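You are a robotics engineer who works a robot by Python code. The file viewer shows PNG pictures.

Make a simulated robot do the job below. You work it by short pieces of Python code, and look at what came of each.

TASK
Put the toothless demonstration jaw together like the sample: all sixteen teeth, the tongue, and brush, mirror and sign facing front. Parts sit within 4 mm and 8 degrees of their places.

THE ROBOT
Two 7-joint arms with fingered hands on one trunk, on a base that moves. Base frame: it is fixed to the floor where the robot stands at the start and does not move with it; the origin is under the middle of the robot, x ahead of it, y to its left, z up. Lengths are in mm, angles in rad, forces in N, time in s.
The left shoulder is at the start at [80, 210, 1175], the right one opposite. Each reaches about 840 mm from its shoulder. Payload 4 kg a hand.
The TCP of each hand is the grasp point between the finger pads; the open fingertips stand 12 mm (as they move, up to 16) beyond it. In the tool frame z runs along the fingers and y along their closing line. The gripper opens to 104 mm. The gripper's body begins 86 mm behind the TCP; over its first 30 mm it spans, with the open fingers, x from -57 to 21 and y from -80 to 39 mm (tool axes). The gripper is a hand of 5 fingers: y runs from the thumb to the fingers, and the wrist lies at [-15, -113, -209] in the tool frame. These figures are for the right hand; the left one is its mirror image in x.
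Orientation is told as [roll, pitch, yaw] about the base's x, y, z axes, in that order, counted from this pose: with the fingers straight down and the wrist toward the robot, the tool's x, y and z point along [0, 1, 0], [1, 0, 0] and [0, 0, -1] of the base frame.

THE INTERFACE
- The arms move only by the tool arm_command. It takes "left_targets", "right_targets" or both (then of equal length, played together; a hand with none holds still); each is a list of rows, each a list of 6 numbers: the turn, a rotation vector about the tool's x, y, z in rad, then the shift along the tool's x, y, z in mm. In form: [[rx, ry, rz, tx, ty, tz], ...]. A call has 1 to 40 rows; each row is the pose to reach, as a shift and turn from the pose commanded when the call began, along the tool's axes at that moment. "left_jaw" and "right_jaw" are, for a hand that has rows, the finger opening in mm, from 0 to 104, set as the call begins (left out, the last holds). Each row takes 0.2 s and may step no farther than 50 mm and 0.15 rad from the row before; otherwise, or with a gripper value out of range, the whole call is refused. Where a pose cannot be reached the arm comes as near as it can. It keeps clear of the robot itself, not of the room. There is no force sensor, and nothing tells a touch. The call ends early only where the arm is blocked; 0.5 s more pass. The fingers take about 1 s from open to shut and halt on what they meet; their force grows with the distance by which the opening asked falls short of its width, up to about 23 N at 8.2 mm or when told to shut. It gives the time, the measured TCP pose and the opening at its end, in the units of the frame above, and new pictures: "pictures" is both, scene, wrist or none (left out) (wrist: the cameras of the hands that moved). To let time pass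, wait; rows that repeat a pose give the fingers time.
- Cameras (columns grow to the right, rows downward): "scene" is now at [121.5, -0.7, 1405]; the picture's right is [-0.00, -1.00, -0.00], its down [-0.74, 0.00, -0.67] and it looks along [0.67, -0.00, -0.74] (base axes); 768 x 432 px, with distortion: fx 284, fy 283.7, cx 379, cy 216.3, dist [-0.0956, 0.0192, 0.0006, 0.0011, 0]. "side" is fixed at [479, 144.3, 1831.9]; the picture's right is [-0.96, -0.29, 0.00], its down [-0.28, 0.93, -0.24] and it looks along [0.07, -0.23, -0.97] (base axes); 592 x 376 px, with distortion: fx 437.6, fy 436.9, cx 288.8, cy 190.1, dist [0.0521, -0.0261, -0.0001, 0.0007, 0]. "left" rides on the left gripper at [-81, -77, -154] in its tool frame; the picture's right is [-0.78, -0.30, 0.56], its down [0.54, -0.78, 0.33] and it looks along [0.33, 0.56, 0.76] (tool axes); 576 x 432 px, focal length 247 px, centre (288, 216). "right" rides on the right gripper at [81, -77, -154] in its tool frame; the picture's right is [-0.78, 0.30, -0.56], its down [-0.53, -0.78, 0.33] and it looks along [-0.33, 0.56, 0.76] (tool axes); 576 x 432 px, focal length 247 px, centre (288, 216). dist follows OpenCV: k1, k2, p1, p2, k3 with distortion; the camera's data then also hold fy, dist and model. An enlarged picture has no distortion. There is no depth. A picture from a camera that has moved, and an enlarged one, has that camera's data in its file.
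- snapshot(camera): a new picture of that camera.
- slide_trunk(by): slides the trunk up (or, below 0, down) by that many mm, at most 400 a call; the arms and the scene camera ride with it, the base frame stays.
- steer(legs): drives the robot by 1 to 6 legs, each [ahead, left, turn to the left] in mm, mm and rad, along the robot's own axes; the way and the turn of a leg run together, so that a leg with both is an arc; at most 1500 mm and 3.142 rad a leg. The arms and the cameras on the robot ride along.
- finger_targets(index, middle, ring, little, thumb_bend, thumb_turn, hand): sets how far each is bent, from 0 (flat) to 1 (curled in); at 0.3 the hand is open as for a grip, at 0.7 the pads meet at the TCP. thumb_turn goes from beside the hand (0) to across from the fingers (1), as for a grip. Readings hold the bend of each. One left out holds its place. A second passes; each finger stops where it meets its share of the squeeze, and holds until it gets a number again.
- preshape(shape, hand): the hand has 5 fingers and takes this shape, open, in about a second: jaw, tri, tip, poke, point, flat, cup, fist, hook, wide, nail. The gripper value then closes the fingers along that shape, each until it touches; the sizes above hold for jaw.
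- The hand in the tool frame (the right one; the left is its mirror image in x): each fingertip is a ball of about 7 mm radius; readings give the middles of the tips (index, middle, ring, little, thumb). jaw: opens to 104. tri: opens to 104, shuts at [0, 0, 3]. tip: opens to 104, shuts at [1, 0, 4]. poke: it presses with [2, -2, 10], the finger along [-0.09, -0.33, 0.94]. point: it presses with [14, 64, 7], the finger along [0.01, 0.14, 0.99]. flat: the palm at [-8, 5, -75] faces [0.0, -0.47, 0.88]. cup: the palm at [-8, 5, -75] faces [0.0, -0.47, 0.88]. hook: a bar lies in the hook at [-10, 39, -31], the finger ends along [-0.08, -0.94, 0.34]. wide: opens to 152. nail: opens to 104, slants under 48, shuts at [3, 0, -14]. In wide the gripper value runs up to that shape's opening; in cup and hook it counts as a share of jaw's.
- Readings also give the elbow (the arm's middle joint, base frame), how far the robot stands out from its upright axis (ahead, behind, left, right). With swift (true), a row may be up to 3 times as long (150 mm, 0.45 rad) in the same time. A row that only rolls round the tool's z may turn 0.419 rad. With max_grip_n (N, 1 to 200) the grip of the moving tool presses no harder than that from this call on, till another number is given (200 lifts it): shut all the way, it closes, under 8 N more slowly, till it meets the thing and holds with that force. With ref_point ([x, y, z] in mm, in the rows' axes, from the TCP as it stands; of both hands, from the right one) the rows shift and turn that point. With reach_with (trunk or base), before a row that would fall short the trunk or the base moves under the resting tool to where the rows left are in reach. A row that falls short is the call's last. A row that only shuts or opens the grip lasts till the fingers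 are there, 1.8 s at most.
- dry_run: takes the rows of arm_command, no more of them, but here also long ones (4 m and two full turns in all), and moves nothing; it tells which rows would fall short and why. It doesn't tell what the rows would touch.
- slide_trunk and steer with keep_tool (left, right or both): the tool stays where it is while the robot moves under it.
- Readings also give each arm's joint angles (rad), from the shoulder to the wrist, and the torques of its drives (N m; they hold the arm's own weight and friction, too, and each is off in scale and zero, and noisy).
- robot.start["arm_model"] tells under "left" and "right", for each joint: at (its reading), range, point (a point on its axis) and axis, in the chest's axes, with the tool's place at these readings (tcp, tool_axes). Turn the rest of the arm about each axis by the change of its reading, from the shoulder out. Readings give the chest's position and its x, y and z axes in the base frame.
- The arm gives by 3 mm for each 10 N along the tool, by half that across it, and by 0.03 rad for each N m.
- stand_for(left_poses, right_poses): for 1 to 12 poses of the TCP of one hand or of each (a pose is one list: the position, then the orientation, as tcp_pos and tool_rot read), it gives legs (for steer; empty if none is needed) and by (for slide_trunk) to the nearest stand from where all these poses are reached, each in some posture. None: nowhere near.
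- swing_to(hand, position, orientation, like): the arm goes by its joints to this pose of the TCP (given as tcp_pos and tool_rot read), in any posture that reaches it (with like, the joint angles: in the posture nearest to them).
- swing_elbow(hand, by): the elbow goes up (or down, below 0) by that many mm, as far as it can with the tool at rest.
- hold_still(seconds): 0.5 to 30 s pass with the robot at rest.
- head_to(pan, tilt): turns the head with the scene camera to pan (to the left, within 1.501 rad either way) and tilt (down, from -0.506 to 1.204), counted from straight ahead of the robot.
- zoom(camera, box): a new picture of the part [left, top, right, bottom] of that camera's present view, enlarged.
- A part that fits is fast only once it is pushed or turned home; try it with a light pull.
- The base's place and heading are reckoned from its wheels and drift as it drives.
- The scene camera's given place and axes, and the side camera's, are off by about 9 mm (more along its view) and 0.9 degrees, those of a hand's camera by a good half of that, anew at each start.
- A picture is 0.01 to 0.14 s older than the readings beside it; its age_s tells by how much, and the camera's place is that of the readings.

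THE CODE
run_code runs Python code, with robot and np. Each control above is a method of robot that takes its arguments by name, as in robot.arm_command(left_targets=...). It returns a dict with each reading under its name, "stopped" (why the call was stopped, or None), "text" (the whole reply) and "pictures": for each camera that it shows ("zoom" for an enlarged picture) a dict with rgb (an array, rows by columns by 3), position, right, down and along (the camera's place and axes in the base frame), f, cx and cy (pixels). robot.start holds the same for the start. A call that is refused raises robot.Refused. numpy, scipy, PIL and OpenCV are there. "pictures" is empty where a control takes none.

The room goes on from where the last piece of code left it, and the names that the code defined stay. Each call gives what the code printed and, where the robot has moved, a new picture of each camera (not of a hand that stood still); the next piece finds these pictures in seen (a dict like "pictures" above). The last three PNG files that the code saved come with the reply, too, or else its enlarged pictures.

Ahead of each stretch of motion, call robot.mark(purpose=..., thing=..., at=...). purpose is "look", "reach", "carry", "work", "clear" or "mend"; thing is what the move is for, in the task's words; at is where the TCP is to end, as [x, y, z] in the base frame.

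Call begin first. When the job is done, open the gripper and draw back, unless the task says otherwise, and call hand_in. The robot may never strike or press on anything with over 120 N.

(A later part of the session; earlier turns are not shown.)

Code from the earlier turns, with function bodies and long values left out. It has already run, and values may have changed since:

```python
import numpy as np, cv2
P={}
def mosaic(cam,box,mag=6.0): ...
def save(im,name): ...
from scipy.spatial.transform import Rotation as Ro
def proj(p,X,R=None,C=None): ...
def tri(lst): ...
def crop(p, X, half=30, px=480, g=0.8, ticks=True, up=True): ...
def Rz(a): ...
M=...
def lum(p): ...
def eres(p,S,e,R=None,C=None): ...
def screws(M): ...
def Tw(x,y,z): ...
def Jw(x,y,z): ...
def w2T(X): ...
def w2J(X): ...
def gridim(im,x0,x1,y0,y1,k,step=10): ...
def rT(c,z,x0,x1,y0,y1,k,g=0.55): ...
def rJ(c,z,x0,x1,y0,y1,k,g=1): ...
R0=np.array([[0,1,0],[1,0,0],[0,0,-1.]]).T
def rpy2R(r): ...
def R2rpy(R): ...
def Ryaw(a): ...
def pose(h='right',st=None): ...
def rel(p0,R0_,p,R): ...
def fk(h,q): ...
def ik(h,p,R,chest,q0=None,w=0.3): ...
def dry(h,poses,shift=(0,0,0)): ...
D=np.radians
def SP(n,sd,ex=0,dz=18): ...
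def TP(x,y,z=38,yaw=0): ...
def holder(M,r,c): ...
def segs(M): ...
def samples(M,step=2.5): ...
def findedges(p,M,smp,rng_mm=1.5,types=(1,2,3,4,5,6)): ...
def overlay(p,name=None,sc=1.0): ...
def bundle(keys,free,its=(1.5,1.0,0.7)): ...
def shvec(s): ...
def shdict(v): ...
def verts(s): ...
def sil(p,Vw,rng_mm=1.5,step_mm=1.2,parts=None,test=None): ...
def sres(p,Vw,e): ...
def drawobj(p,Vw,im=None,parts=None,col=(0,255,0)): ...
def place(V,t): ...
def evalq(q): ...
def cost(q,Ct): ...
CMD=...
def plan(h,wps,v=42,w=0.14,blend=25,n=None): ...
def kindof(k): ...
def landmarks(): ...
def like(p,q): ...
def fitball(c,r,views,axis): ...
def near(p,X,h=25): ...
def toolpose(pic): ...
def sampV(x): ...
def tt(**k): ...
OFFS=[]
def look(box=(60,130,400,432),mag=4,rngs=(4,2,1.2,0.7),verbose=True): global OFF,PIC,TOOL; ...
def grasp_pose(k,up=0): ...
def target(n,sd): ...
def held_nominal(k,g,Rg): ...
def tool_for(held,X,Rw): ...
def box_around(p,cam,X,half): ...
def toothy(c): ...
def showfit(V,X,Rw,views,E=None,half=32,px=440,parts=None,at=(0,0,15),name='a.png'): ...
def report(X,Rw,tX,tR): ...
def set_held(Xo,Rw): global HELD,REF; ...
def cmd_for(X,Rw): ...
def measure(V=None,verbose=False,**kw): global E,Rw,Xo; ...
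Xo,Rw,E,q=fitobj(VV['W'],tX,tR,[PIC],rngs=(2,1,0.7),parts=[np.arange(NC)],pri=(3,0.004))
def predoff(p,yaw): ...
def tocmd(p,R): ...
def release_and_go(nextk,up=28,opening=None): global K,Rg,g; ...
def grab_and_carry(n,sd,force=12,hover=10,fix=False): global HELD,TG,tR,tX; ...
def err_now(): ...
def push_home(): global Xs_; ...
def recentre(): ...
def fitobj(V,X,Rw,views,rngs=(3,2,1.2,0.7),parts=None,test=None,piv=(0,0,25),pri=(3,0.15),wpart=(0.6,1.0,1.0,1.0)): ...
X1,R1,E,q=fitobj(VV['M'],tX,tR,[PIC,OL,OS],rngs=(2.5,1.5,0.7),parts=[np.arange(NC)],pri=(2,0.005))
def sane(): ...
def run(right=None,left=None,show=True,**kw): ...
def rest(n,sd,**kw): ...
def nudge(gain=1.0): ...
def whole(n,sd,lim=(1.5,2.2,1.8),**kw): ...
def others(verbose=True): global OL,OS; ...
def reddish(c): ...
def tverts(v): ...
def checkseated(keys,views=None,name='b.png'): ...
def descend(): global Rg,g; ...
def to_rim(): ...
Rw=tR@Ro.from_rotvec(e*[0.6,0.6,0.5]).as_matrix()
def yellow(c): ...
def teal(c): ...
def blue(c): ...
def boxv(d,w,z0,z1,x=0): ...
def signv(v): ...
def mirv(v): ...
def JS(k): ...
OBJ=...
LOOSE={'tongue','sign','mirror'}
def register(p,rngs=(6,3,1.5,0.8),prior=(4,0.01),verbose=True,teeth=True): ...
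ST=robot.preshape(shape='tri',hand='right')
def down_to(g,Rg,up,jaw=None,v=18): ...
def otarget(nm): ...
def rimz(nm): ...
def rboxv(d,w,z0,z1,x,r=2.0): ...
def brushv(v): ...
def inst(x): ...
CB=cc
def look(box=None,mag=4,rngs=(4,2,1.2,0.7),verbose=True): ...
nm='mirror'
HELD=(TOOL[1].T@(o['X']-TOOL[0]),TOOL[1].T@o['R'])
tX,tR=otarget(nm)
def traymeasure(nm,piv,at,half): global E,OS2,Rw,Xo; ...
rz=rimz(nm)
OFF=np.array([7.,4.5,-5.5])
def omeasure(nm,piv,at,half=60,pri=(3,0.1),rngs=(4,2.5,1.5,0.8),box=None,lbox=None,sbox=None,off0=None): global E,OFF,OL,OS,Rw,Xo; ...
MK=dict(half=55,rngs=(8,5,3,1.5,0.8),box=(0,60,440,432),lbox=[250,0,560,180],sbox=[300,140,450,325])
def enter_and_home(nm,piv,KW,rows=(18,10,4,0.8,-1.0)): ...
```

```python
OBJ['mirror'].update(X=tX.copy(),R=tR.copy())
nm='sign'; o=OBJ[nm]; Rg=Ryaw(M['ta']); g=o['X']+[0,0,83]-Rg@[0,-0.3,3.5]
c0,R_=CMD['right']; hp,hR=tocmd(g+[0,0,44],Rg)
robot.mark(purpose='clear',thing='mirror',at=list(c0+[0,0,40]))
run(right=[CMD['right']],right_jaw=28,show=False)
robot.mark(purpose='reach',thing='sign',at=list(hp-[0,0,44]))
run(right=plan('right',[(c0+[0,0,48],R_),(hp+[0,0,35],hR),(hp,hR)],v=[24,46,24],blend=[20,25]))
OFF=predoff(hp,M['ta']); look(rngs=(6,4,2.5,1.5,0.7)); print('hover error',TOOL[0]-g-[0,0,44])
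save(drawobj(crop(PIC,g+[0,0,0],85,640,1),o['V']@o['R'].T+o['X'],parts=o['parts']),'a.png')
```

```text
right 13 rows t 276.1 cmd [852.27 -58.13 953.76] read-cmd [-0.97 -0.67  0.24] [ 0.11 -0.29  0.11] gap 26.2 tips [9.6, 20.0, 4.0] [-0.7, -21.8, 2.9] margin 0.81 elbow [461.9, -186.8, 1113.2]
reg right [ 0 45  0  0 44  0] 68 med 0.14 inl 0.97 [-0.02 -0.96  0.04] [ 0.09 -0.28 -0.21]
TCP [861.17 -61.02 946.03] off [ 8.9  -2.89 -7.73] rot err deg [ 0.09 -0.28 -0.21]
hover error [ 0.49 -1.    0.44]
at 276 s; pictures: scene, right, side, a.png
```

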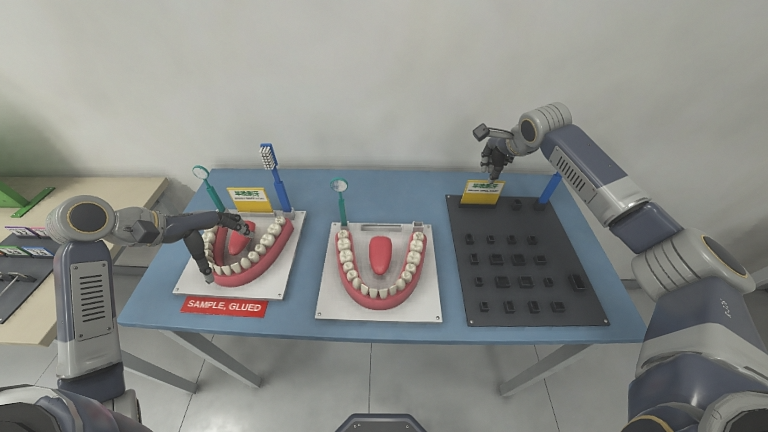

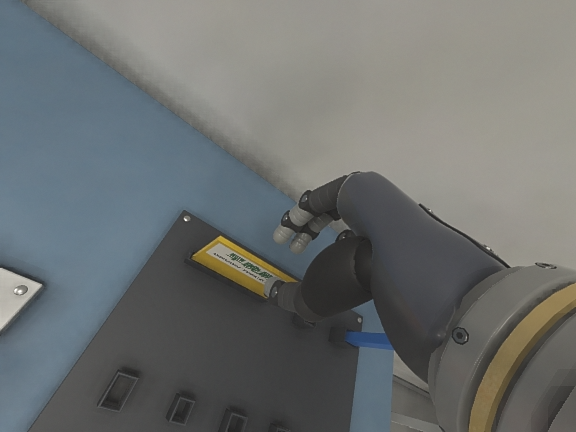

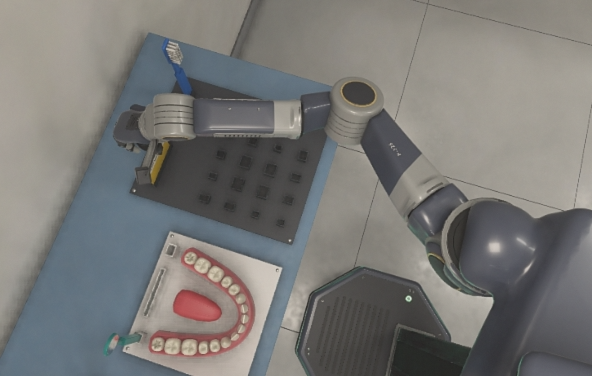

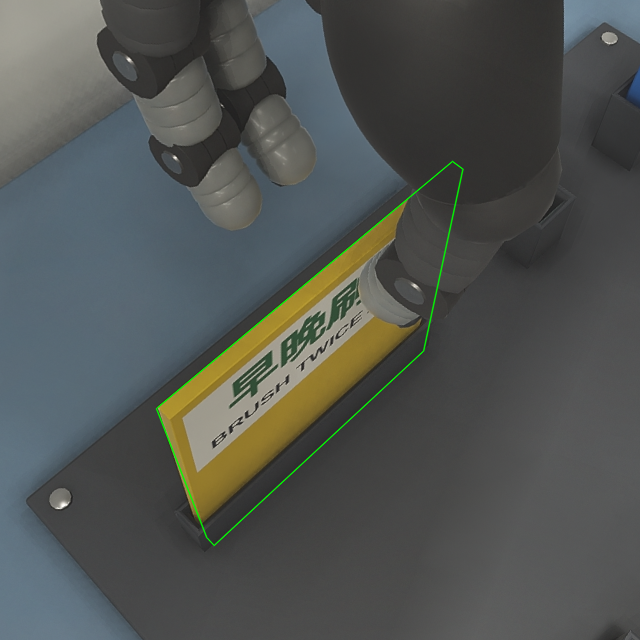

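```python
down_to(g,Rg,44)
if np.all(np.abs(Rg.T@(TOOL[0]-g))<[3,1.8,2.5]):
    HELD=(TOOL[1].T@(o['X']-TOOL[0]),TOOL[1].T@o['R']); LOOSE.discard(nm); tX,tR=otarget(nm); rz=rimz(nm)
    run(right=[CMD['right']],right_jaw=0,max_grip_n=14)
    c0,R_=CMD['right']; hp,hR=tocmd(*tool_for(HELD,tX+[0,0,rz+14],tR))
    robot.mark(purpose='carry',thing=nm,at=list(hp-[0,0,rz+14]))
    run(right=plan('right',[(c0+[0,0,28],R_),(c0+[0,0,72],R_),(hp+[6,-8,32],hR),(hp,hR)],v=[16,28,36,16],blend=[5,25,16]))
    SK=dict(half=70,rngs=(10,6,3,1.5,0.8),box=(0,60,440,432),lbox=[290,0,560,180],sbox=[322,170,450,325])
    omeasure(nm,(0,0,83),(0,0,30),off0=predoff(hp,M['ta']),**SK)
```

```text
right 4 rows t 277.1 cmd [852.28 -57.53 909.5 ] read-cmd [-2.38  0.43  0.1 ] [ 0.16  0.12 -0.1 ] gap 26.2 tips [9.6, 20.0, 4.0] [-0.7, -21.8, 2.9] margin 0.87 elbow [456.1, -184.4, 1090.0]
reg right [ 0 29  0  0 37  0] 39 med 0.13 inl 0.97 [ 0.01  0.41 -0.89] [ 0.15  0.11 -0.41]
TCP [860.25 -60.15 900.49] off [ 7.97 -2.62 -9.01] rot err deg [ 0.15  0.11 -0.41]
grasp error (tool axes) [-0.14 -0.44  1.1 ] [[9.6, 20.0, 4.0], [-9.1, 20.2, 4.3], [-24.9, -7.0, -54.6], [-37.2, -7.5, -62.4], [-0.7, -21.8, 2.9]]
right 1 rows t 278.6 cmd [852.28 -57.53 909.5 ] read-cmd [-2.08  0.53  0.3 ] [ 0.16  0.07 -0.1 ] gap 0.0 tips [9.3, 5.6, 4.3] [-0.3, -7.8, 2.5] margin 0.87 elbow [456.1, -184.4, 1090.0]
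right 14 rows t 281.9 cmd [765.96 218.88 945.57] read-cmd [-4.56  0.12 -1.87] [-0.05 -0.1   0.34] gap 0.0 tips [10.2, 4.8, 5.4] [0.0, -7.3, 3.0] margin 0.60 elbow [525.6, -67.0, 1116.6]
reg right [ 1  0 13 28 52 65] 188 med 0.30 inl 0.99 [-3.1   0.65 -2.41] [-0.03 -0.26  0.  ]
TCP [770.27 221.92 937.44] off [ 4.31  3.03 -8.14] rot err deg [-0.03 -0.26  0.  ]
reg left [11  6 12 10 45 90] 237 med 0.37 inl 0.90 [0.79 0.35 0.81] [-0.03  0.02 -0.04]
reg scene [ 2  0  5 53  0 68] 319 med 0.28 inl 0.99 [0.7  0.7  3.04] [ 0.03  0.02 -0.01]
fit 0.08 [0.02 0.02 0.03] [0.02 0.02 0.02] [[253, 0], [427, 0], [411, 0]]
root vs seat (socket axes) [-4.09 -1.43 29.82] tilt/turn deg [-0.81  0.91  3.74]
rim at 19.0 slip in hand [-1.88 -2.11  1.15] [ 1.17 -0.8  -3.73]
at 282 s; pictures: scene, right, side, a.png
```

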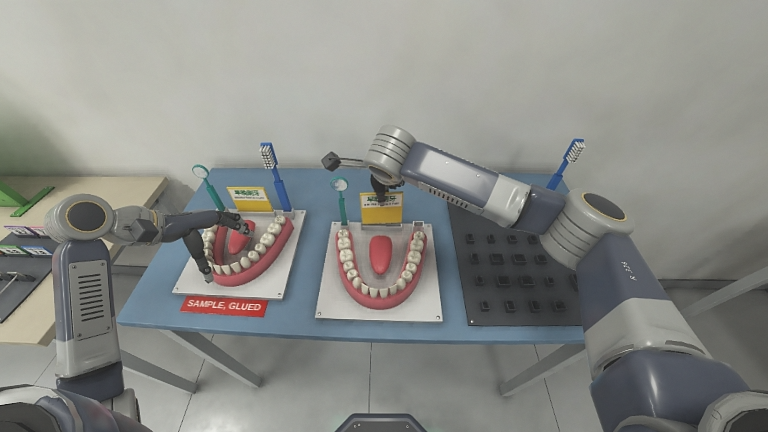

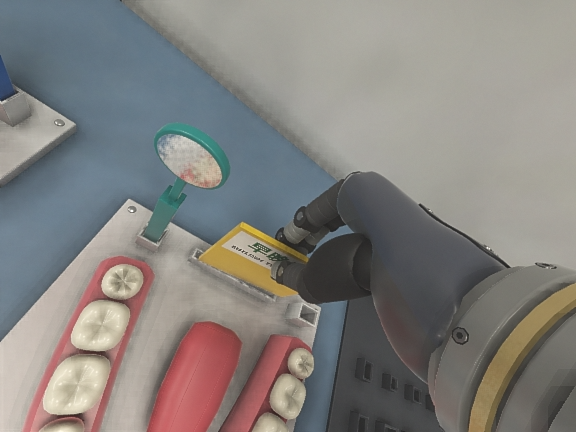

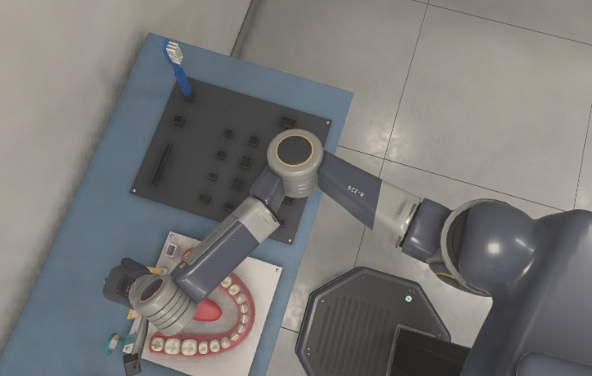

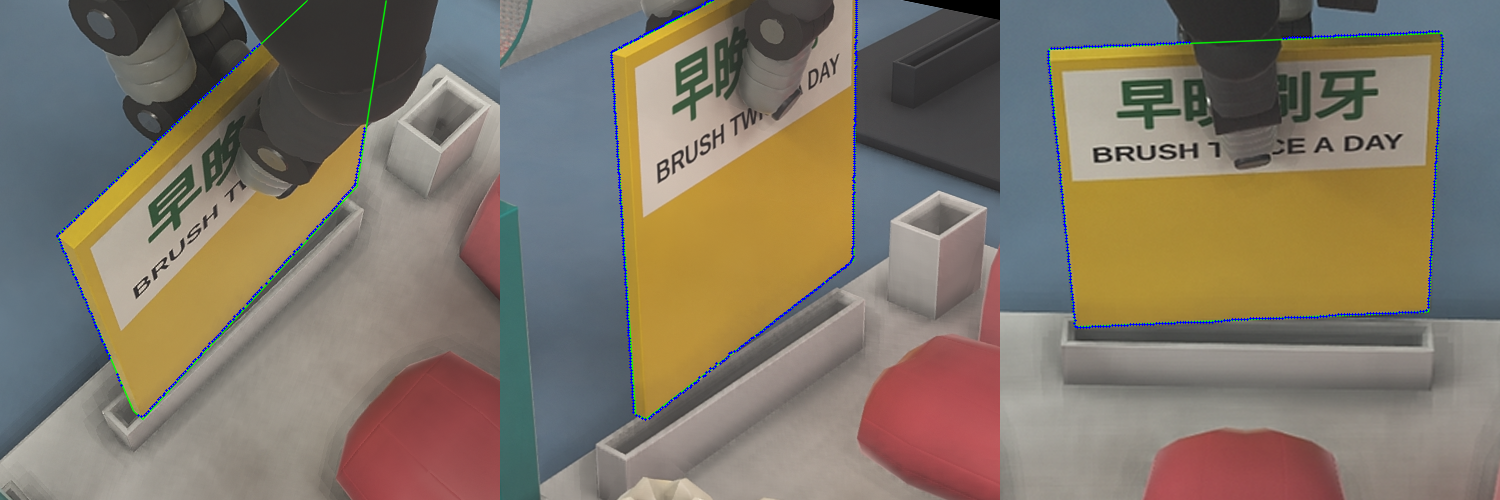

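```python
set_held(Xo,Rw)
run(right=plan('right',[cmd_for(tX+[-0.2,0,rz+6.5],tR),cmd_for(tX+[-0.2,0,rz+2],tR)],v=6,w=0.04,blend=3))
omeasure(nm,(0,0,83),(0,0,30),**SK); e,a=err_now()
if np.abs(e[1])<1.8 and abs(e[0])+50*abs(D(a[2]))<2.0 and np.abs(a).max()<1.5: enter_and_home(nm,(0,0,83),SK,rows=(7,2,-0.8))
```

```text
right 4 rows t 283.1 cmd [768.55 218.96 936.77] read-cmd [-3.15  1.14  0.53] [-0.06  0.32  0.07] gap 0.0 tips [9.0, 4.8, 5.3] [0.5, -7.5, 2.8] margin 0.59 elbow [528.4, -63.1, 1112.2]
reg right [ 0  0 12 27 62 41] 177 med 0.27 inl 0.99 [0.77 0.16 0.54] [-0.03  0.02 -0.28]
TCP [773.14 221.68 929.2 ] off [ 4.58  2.72 -7.58] rot err deg [-0.03  0.02 -0.28]
reg left [13  6 12  9 56 62] 224 med 0.42 inl 0.90 [ 0.88 -0.47  1.54] [0.07 0.11 0.06]
reg scene [ 3  0  3 52  0 37] 319 med 0.27 inl 0.99 [1.1  0.78 3.18] [0.02 0.06 0.  ]
fit 0.07 [0.02 0.02 0.03] [0.02 0.02 0.02] [[220, 0], [439, 0], [412, 0]]
root vs seat (socket axes) [-1.39  0.69 21.48] tilt/turn deg [0.26 0.82 2.44]
rim at 19.0 slip in hand [ 0.89 -1.11  0.07] [ 0.6   0.24 -2.72]
at 283 s; pictures: scene, right, side, a.png
```

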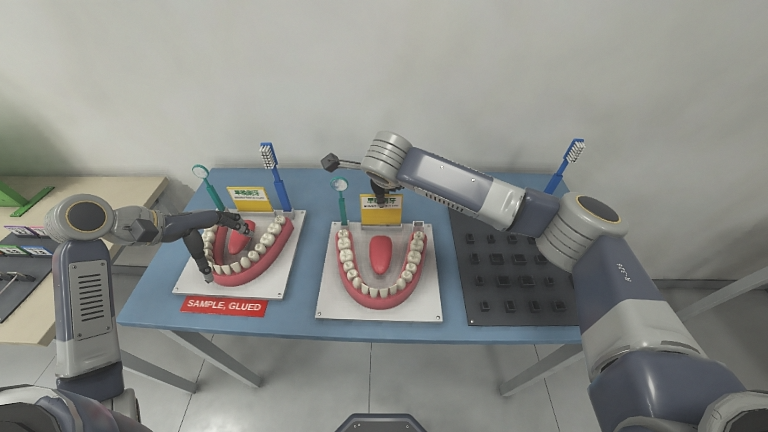

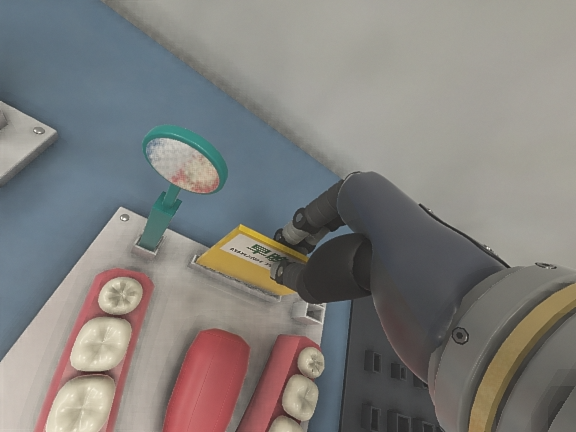

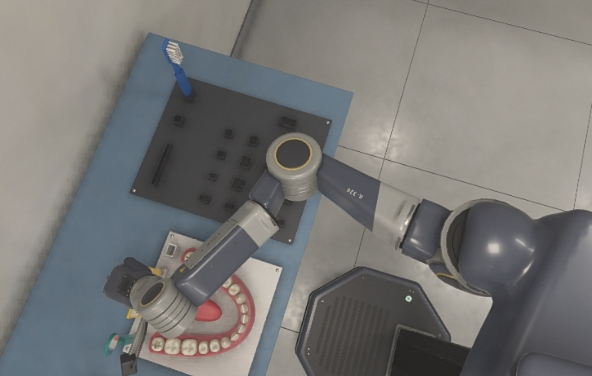

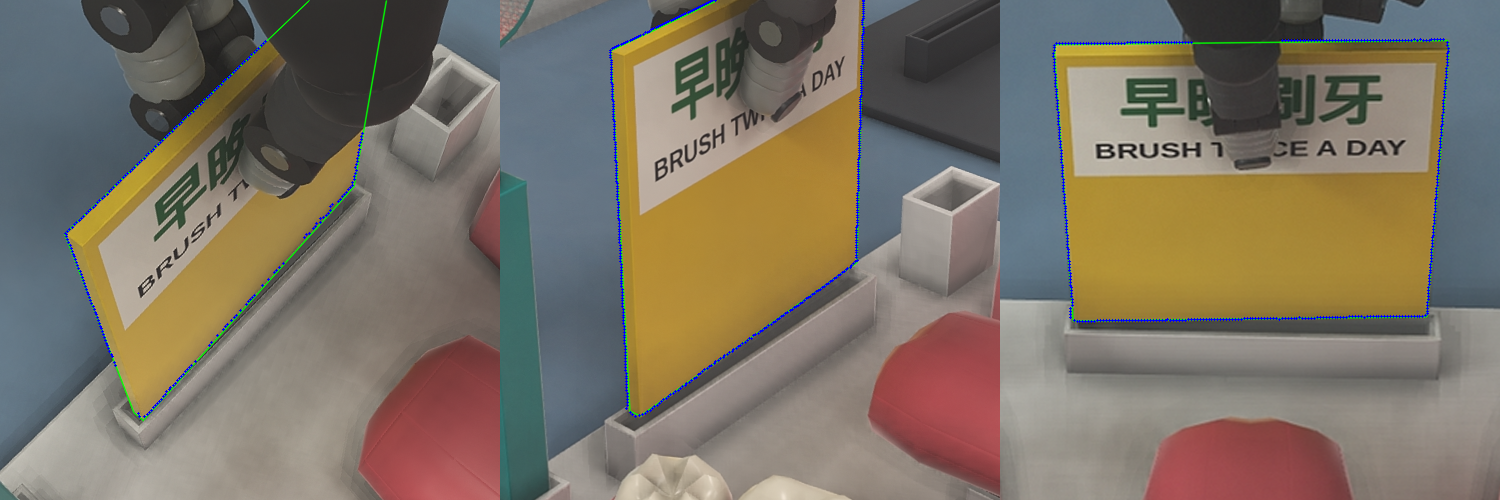

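```python
set_held(Xo,Rw)
run(right=[cmd_for(tX+[0,0,rz+1.3],tR)]); print(ST['right_fingertips'])
omeasure(nm,(0,0,83),(0,0,30),**dict(SK,rngs=(5,3,1.5,0.8))); e,a=err_now()
if np.abs(e[1])<1.8 and abs(e[0])+50*abs(D(a[2]))<2.0 and np.abs(a).max()<1.5: enter_and_home(nm,(0,0,83),SK,rows=(7,2,-0.8))
```

```text
right 1 rows t 283.9 cmd [768.68 218.61 935.59] read-cmd [-4.28  0.99  0.81] [ 0.17  0.16 -0.01] gap 0.0 tips [8.9, 5.2, 3.9] [0.5, -7.5, 2.8] margin 0.57 elbow [526.4, -57.2, 1108.3]
[[8.9, 5.2, 3.9], [-9.5, 7.1, 4.1], [-24.7, -4.2, -66.2], [-37.1, -5.2, -71.9], [0.5, -7.5, 2.8]]
reg right [ 0  0 12 26 88 53] 167 med 0.25 inl 0.97 [ 0.8  -0.04  0.44] [ 0.2  -0.05 -0.31]
TCP [773.7  221.46 928.2 ] off [ 5.02  2.85 -7.39] rot err deg [ 0.2  -0.05 -0.31]
reg left [12  6 12 10 46 77] 233 med 0.40 inl 0.88 [0.91 0.13 0.87] [-0.03  0.05 -0.02]
reg scene [ 2  0  2 53  0 38] 318 med 0.26 inl 0.99 [1.08 0.59 3.17] [0.02 0.06 0.01]
fit 0.06 [0.02 0.02 0.03] [0.02 0.02 0.02] [[241, 0], [444, 0], [409, 0]]
root vs seat (socket axes) [-0.18 -0.22 20.89] tilt/turn deg [ 0.15  0.31 -1.01]
rim at 19.0 slip in hand [-0.77 -0.62 -0.44] [ 0.35 -0.14  0.98]
reg right [ 0  0 12 27 55 52] 161 med 0.30 inl 0.97 [0.65 2.01 0.06] [-0.21 -0.17 -0.42]
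TCP [774.09 222.77 920.94] off [ 5.49  3.69 -6.75] rot err deg [-0.21 -0.17 -0.42]
reg left [11  6 12  9 50 64] 235 med 0.41 inl 0.89 [0.88 0.16 0.78] [-0.03  0.05 -0.01]
reg scene [ 3  0  1 53  0 35] 317 med 0.26 inl 0.99 [1.2  0.65 3.18] [0.02 0.07 0.02]
fit 0.05 [0.02 0.02 0.03] [0.02 0.02 0.02] [[241, 0], [441, 0], [377, 0]]
root vs seat (socket axes) [ 0.18  0.07 13.95] tilt/turn deg [-0.53  0.27 -0.18]
rim at 19.0 slip in hand [-0.24 -0.64 -0.34] [ 0.39 -0.16  0.07]
reg right [ 0  0 12 22 39 48] 144 med 0.31 inl 1.00 [ 0.83 -0.48  1.45] [-0.02  0.15 -0.05]
TCP [774.22 221.29 907.5 ] off [ 5.83  3.06 -5.46] rot err deg [-0.02  0.15 -0.05]
reg left [ 7  6 12  9 58 75] 240 med 0.39 inl 0.91 [ 0.16 -0.3   1.26] [0.05 0.03 0.08]
reg scene [ 2  0  0 52  0 36] 319 med 0.26 inl 0.99 [0.68 0.75 5.13] [0.02 0.04 0.02]
fit 0.02 [0.02 0.02 0.04] [0.03 0.04 0.02] [[141, 0], [304, 0], [258, 0]]
root vs seat (socket axes) [ 0.12 -0.51  0.81] tilt/turn deg [0.06 0.44 0.08]
rim at 19.0 slip in hand [-0.16 -0.12 -0.32] [ 0.1  -0.13  0.29]
[-0.82, 16.83, 5.53, 1.42, -1.07, 0.24, -0.04]
at 286 s; pictures: scene, right, side, a.png
```

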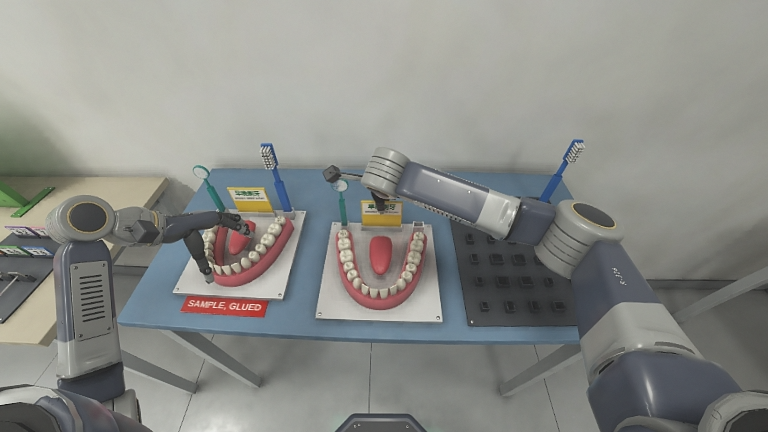

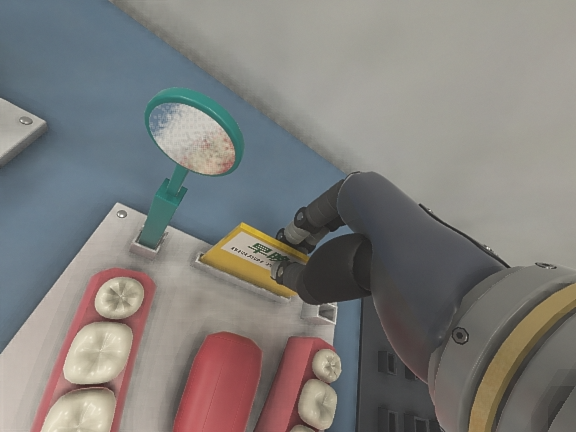

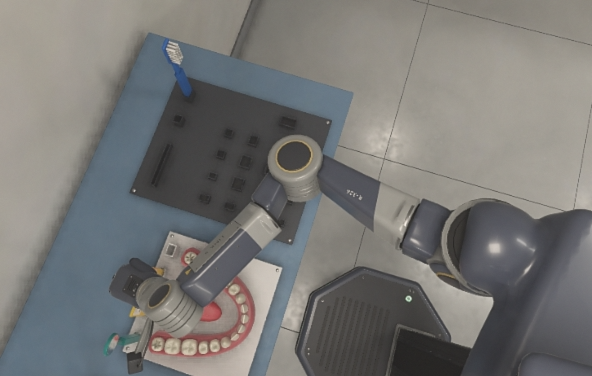

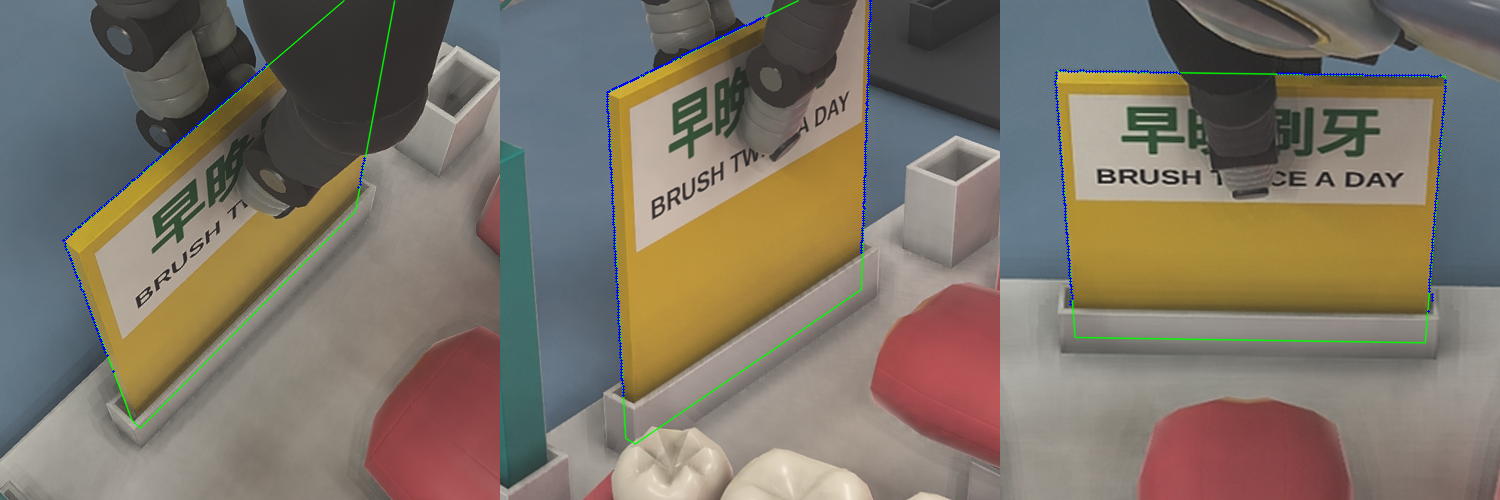

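```python
OBJ['sign'].update(X=tX.copy(),R=tR.copy())
nm='brush'; o=OBJ[nm]
bt=tri([(CB[0],(321,241)),(CB[2],(239,195)),(CB[3],(273,186))]); bt=(bt-o['X'])@o['R']; print('bristle tip, brush axes',bt)
xm=(bt[0]+5.8)/2
Rg=o['R']@R0; g=o['X']+o['R']@[xm,0,214]-Rg@[0,-0.5,3.5]
c0,R_=CMD['right']; hp,hR=tocmd(g+o['R']@[0,0,50],Rg)
jb=tocmd(otarget(nm)[0]+[xm,0,217.5],Ryaw(M['ja']))
seq=[(c0+[0,0,60],R_),(hp,hR),(hp-[0,0,50],hR),(hp+[0,0,15],hR),(jb[0]+[0,0,70],jb[1]),jb]
print(robot.dry_run(right_targets=[rel(c0,R_,p,R) for p,R in seq])['text'][:300])
robot.mark(purpose='clear',thing='sign',at=list(c0+[0,0,45]))
run(right=[CMD['right']],right_jaw=44,show=False)
robot.mark(purpose='reach',thing='brush',at=list(hp-[0,0,50]))
run(right=plan('right',[(c0+[0,0,55],R_),(hp+[-12,75,22],hR),(hp+[0,0,18],hR),(hp,hR)],v=[26,46,32,20],blend=[25,45,14]))
OFF=predoff(hp,M['ta']); look(rngs=(6,4,2.5,1.5,0.7)); print('hover error',TOOL[0]-g-o['R']@[0,0,50])
OS2=mosaic('scene',[480,90,640,240]); OS2['R'],OS2['C']=OS['R'].copy(),OS['C'].copy(); register(OS2,(3,2,1.2,0.7),prior=(2,0.004))
save(np.hstack([drawobj(crop(p,g+[0,0,20],75,600,1),o['V']@o['R'].T+o['X'],parts=o['parts']) for p in (PIC,OS2)]),'a.png')
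```

```text
bristle tip, brush axes [-20.01  -0.11 237.45]
every row is in reach
right fingertips at the last pose, as now bent (base frame): [[755.0, 133.0, 1042.0], [757.0, 115.0, 1042.0], [745.0, 99.0, 1112.0], [744.0, 88.0, 1117.0], [742.0, 125.0, 1043.0]]
right 16 rows t 291.2 cmd [ 836.67 -243.73 1088.25] read-cmd [-0.07 -1.67  1.15] [ 0.05  0.   -0.01] gap 43.5 tips [9.1, 29.2, 4.4] [0.3, -30.5, 3.0] margin 0.54 elbow [436.0, -220.9, 1180.0]
reg right [ 0 47  0  0 66  0] 55 med 0.13 inl 0.98 [ 0.22 -1.79  1.59] [-0.02 -0.06 -0.43]
TCP [ 846.   -250.5  1084.03] off [ 9.32 -6.76 -4.22] rot err deg [-0.02 -0.06 -0.43]
hover error [-0.33 -2.49  1.75]
reg scene [ 0 31  0  0 41  0] 105 med 0.09 inl 1.00 [ 0.23 -1.59 -4.21] [ 0. -0. -0.]
at 291 s; pictures: scene, right, side, a.png
```

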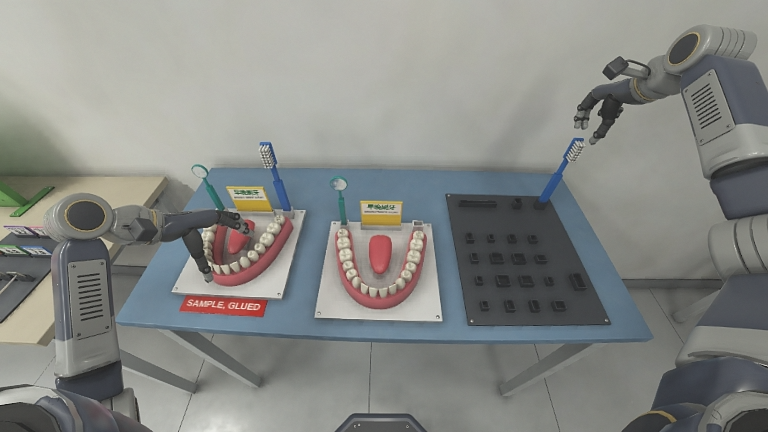

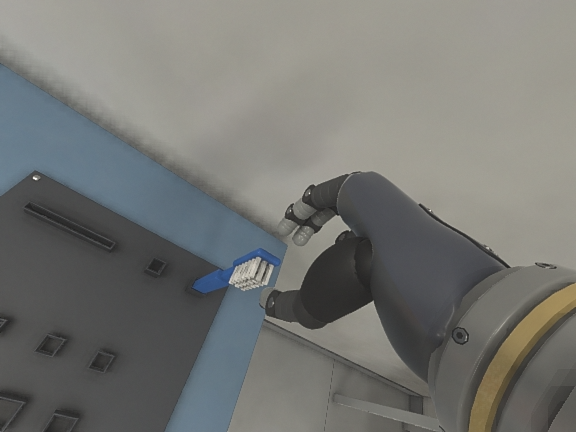

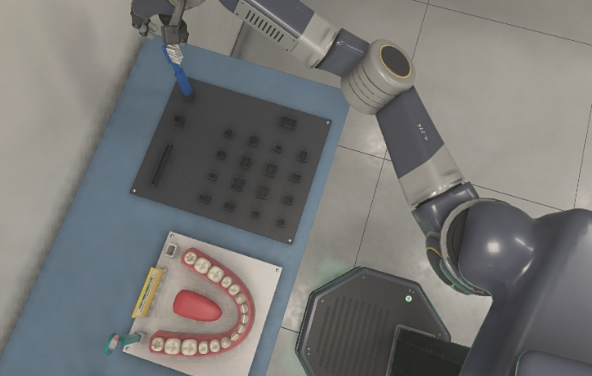

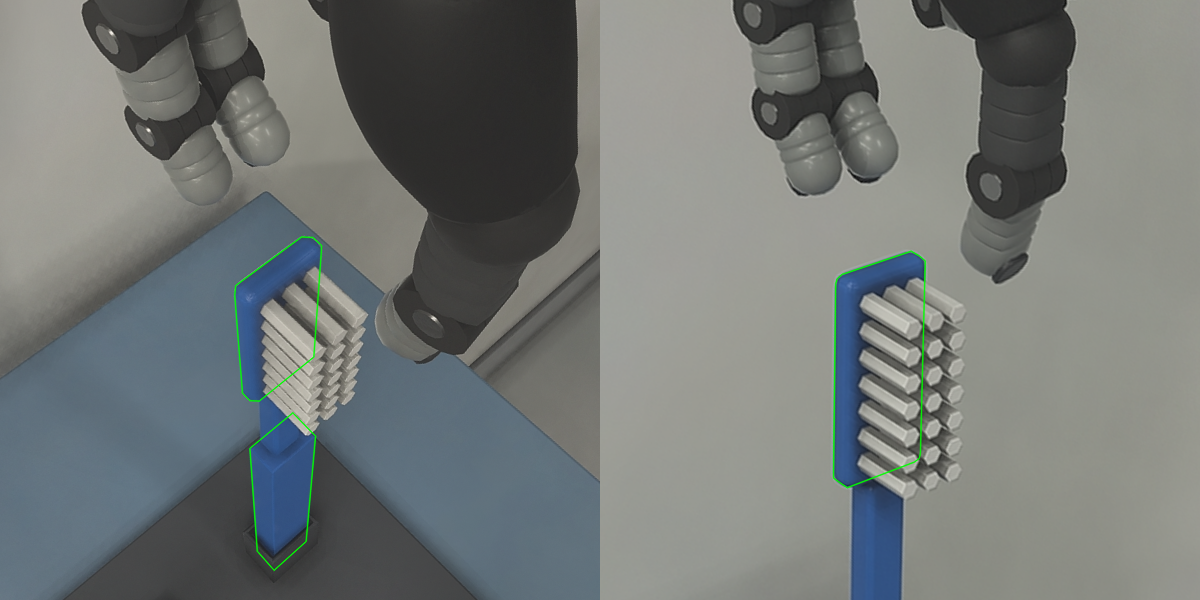

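```python
cp,cR=CMD['right']; ax=o['R'][:,2]; d=g-TOOL[0]; e=d+ax*50; t=cp+d-np.clip(e*0.3,-0.8,0.8)+[0.5,0,0]; R=Rg@TOOL[1].T@cR
run(right=plan('right',[(t+ax*28,R),(t,R)],v=18,blend=8)); look(); print('grasp error (tool axes)',Rg.T@(TOOL[0]-g))
if np.any(np.abs(Rg.T@(TOOL[0]-g))>[1.6,2.0,3]): nudge(0.8)
if np.all(np.abs(Rg.T@(TOOL[0]-g))<[1.6,2.0,3]):
    HELD=(TOOL[1].T@(o['X']-TOOL[0]),TOOL[1].T@o['R']); LOOSE.discard(nm); tX,tR=otarget(nm); rz=rimz(nm)
    run(right=[CMD['right']],right_jaw=0,max_grip_n=7); print(ST['right_fingertips'])
    traymeasure(nm,(xm,0,214),(0,0,205),60)
```

```text
right 4 rows t 292.4 cmd [ 838.86 -241.97 1037.04] read-cmd [-2.86 -0.73  1.26] [-0.03  0.12 -0.04] gap 43.5 tips [9.1, 29.2, 4.4] [0.3, -30.5, 3.0] margin 0.66 elbow [430.8, -223.7, 1144.0]
reg right [ 0 45  0  0 37  0] 49 med 0.18 inl 0.99 [-1.51  1.63 -2.  ] [-0.04 -0.09 -0.33]
TCP [ 846.44 -247.7  1031.02] off [ 7.58 -5.72 -6.02] rot err deg [-0.04 -0.09 -0.33]
grasp error (tool axes) [ 0.25 -1.39  1.25]
right 1 rows t 293.7 cmd [ 838.86 -241.97 1037.04] read-cmd [-2.76 -1.03  0.96] [-0.03  0.12 -0.04] gap 22.4 tips [9.5, 18.5, 3.4] [-0.2, -18.6, 3.0] margin 0.66 elbow [433.3, -225.1, 1142.6]
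[[9.5, 18.5, 3.4], [-8.7, 18.3, 4.1], [-25.3, -7.7, -56.2], [-35.9, -7.7, -61.6], [-0.2, -18.6, 3.0]]
reg right [ 0 45  0  0 37  0] 0 med 0.09 inl 1.00 [ 0.81 -0.2  -0.19] [ 0.03  0.01 -0.33]
TCP [ 846.73 -248.32 1030.77] off [ 7.87 -6.35 -6.27] rot err deg [ 0.03  0.01 -0.33]
reg scene [  0  46  18   0 121   0] 0 med 0.10 inl 1.00 [ 0.71 -0.68 -3.29] [-0.04  0.08 -0.01]
fit 0.10 [0.12 0.1  0.1 ] [0.03 0.03 0.23] [[69, 108], [127, 209]] slip in hand [-4.2   6.   -1.97] [-2.28 -1.42  1.49]
at 294 s; pictures: scene, right, side, a.png
```

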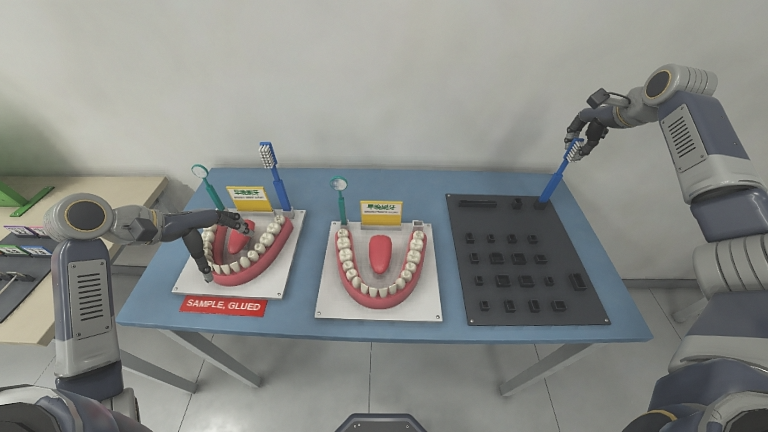

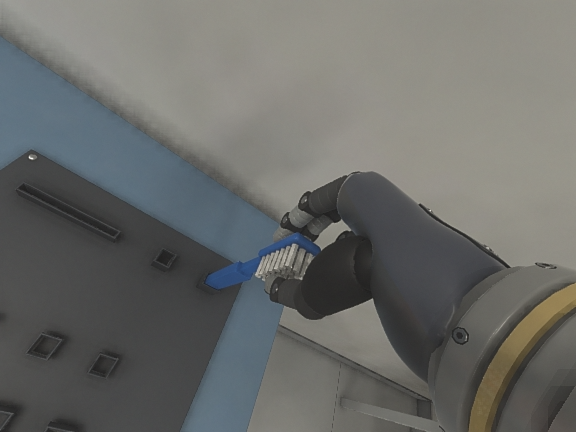

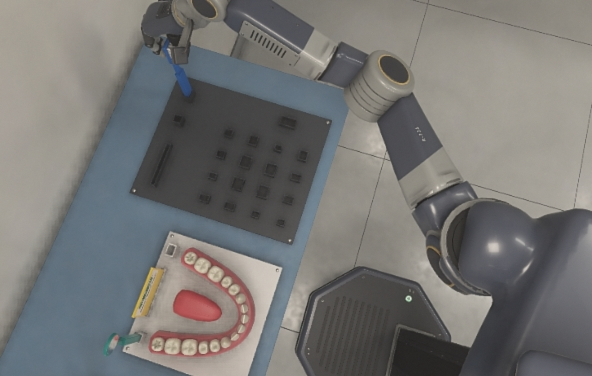

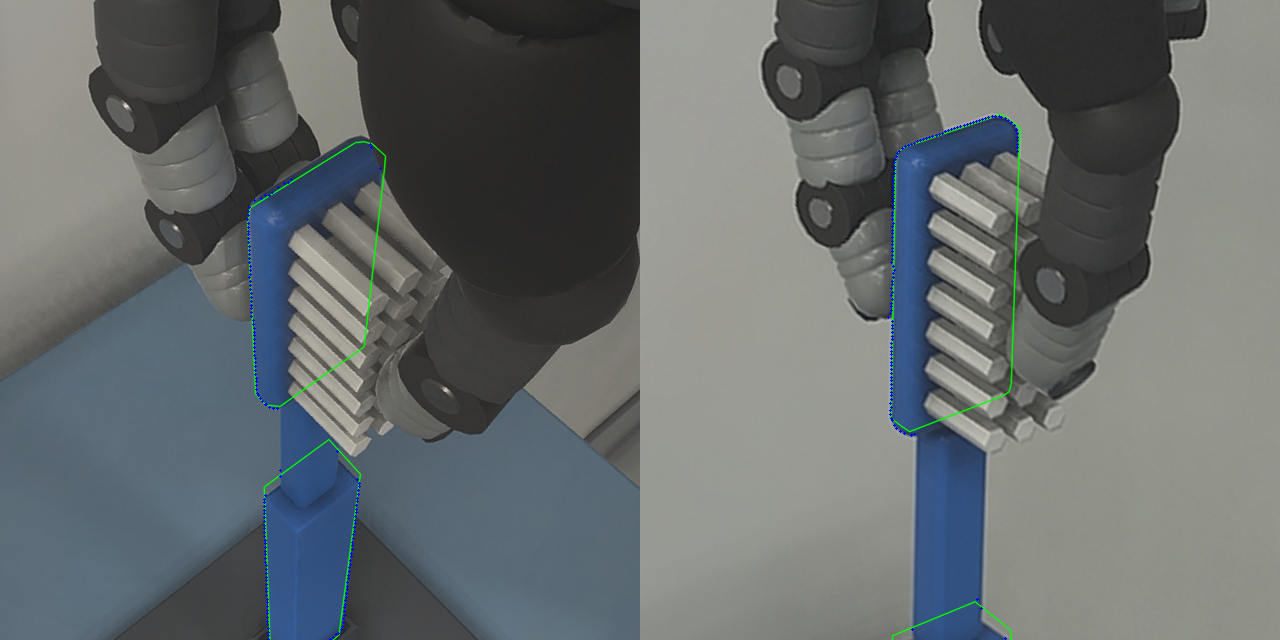

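```python
c0,R_=CMD['right']; hp,hR=tocmd(*tool_for(HELD,tX+[0,0,rz+18],tR))
robot.mark(purpose='carry',thing=nm,at=list(hp-[0,0,rz+18]))
run(right=plan('right',[(c0+ax*42,R_),(c0+ax*80,R_),(hp+[5,-15,26],hR),(hp,hR)],v=[14,26,34,14],blend=[5,22,14]),max_grip_n=14)
BK=dict(half=60,rngs=(12,8,5,3,1.5,0.8),box=(0,60,440,432),lbox=[300,0,560,180],sbox=[322,125,470,325])
omeasure(nm,(xm,0,214),(0,0,25),off0=predoff(hp,M['ta']),**BK)
```

```text
right 18 rows t 297.8 cmd [ 750.29  124.41 1093.41] read-cmd [-3.89  0.79  0.79] [-0.04  0.21 -0.23] gap 21.2 tips [9.5, 18.5, 3.4] [-0.2, -18.5, 2.9] margin 0.42 elbow [503.9, -135.8, 1200.1]
reg right [  0  22  19  39 127  33] 305 med 0.19 inl 1.00 [-2.16  0.33  1.38] [ 0.03 -0.   -0.45]
TCP [ 755.3   125.27 1088.14] off [ 5.01  0.85 -5.27] rot err deg [ 0.03 -0.   -0.45]
reg left [14  4 10 10 37 89] 228 med 0.37 inl 0.90 [1.2  0.13 1.22] [-0.03  0.1  -0.03]
reg scene [ 4  7 30 58 11 37] 316 med 0.25 inl 0.98 [1.19 0.31 2.54] [0.01 0.08 0.04]
fit 0.17 [0.06 0.04 0.07] [0.01 0.02 0.15] [[71, 78], [0, 117], [73, 233]]
root vs seat (socket axes) [-3.87 -2.85 49.75] tilt/turn deg [-0.63  0.01 -6.76]
rim at 31.5 slip in hand [-2.57 -1.03  1.06] [ 0.01 -0.67  6.3 ]
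at 298 s; pictures: scene, right, side, a.png
```

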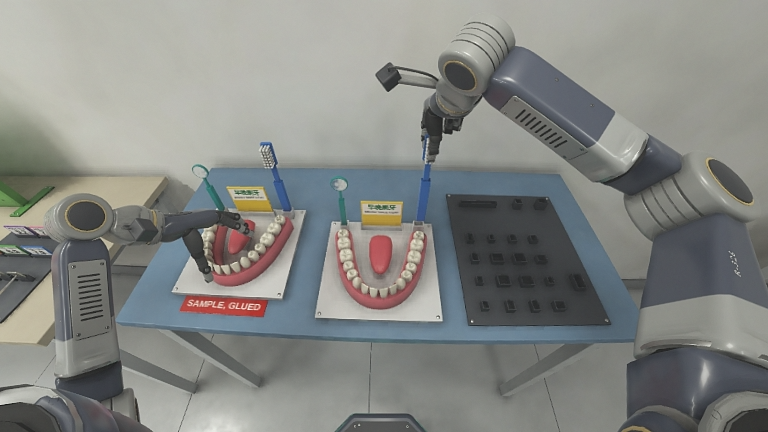

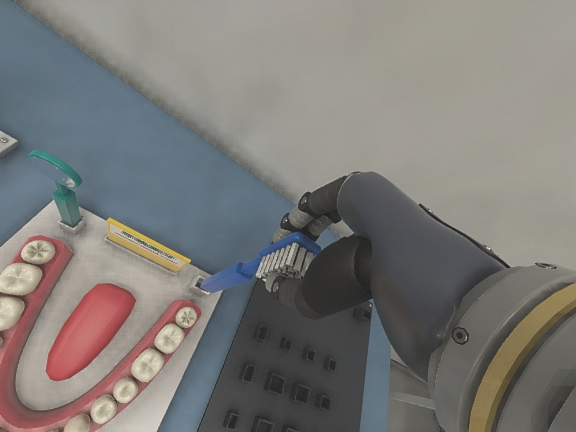

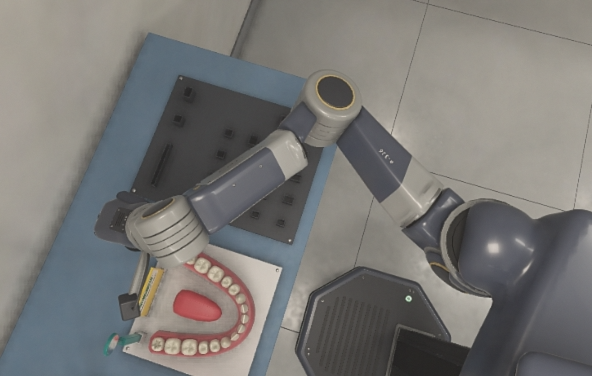

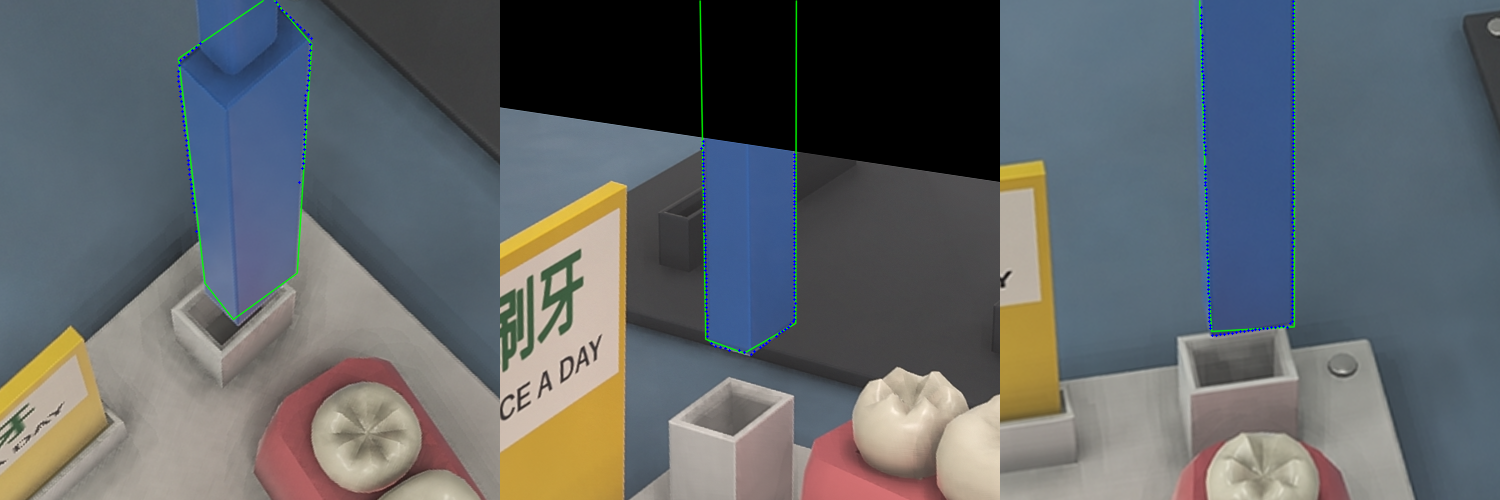

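```python
def blue(c): c=np.maximum(c,1); return (c[...,2]/c[...,0]>1.3)&(c[...,2]/c[...,1]>1.33)
o['test']=blue; Vfull=o['V'].copy(); o['Vfull']=Vfull
best=None
for z0 in (2.0,2.6,3.3):
  for d_ in (11.6,12.2):
    V=boxv(d_,20.3,z0,132.8); X1,R1,E_,q=fitobj(V,Xo,Rw,[PIC,OL,OS],rngs=(2.5,1.5,0.8),parts=[np.arange(8)],test=blue,piv=(0,0,60),pri=(3,0.1),wpart=(1,))
    print(z0,d_,'%.3f'%q[0],[len(e['i']) for e in E_],end=' '); report(X1,R1,tX,tR)
    if best is None or q[0]<best[0]: best=(q[0],V,X1,R1,E_)
_,V,Xo,Rw,E=best; o.update(V=V,parts=[np.arange(8)])
ims=[]
for p in (PIC,OL,OS):
    c=crop(p,Xo+[0,0,5],28,560,1); im=drawobj(c,V@Rw.T+Xo,parts=o['parts']); u=proj(c,V@Rw.T+Xo)
    for i in range(4): cv2.circle(im,(int(u[i,0]),int(u[i,1])),3,(255,0,0),-1)
    ims.append(im)
save(np.hstack(ims),'a.png')
```

```text
2.0 11.6 0.146 [138, 160, 289] root vs seat (socket axes) [-5.02 -1.58 51.32] tilt/turn deg [-0.29  0.5  -1.05]
2.0 12.2 0.063 [142, 161, 288] root vs seat (socket axes) [-4.77 -1.66 51.41] tilt/turn deg [-0.35  0.27 -0.5 ]
2.6 11.6 0.145 [137, 160, 284] root vs seat (socket axes) [-5.12 -1.52 50.88] tilt/turn deg [-0.23  0.62 -1.11]
2.6 12.2 0.068 [143, 162, 284] root vs seat (socket axes) [-4.86 -1.62 51.04] tilt/turn deg [-0.3   0.38 -0.5 ]
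3.3 11.6 0.149 [141, 160, 261] root vs seat (socket axes) [-4.99 -1.56 49.95] tilt/turn deg [-0.17  0.64 -2.17]
3.3 12.2 0.081 [145, 161, 287] root vs seat (socket axes) [-4.92 -1.59 50.41] tilt/turn deg [-0.27  0.45 -0.58]
at 298 s; pictures: a.png
```

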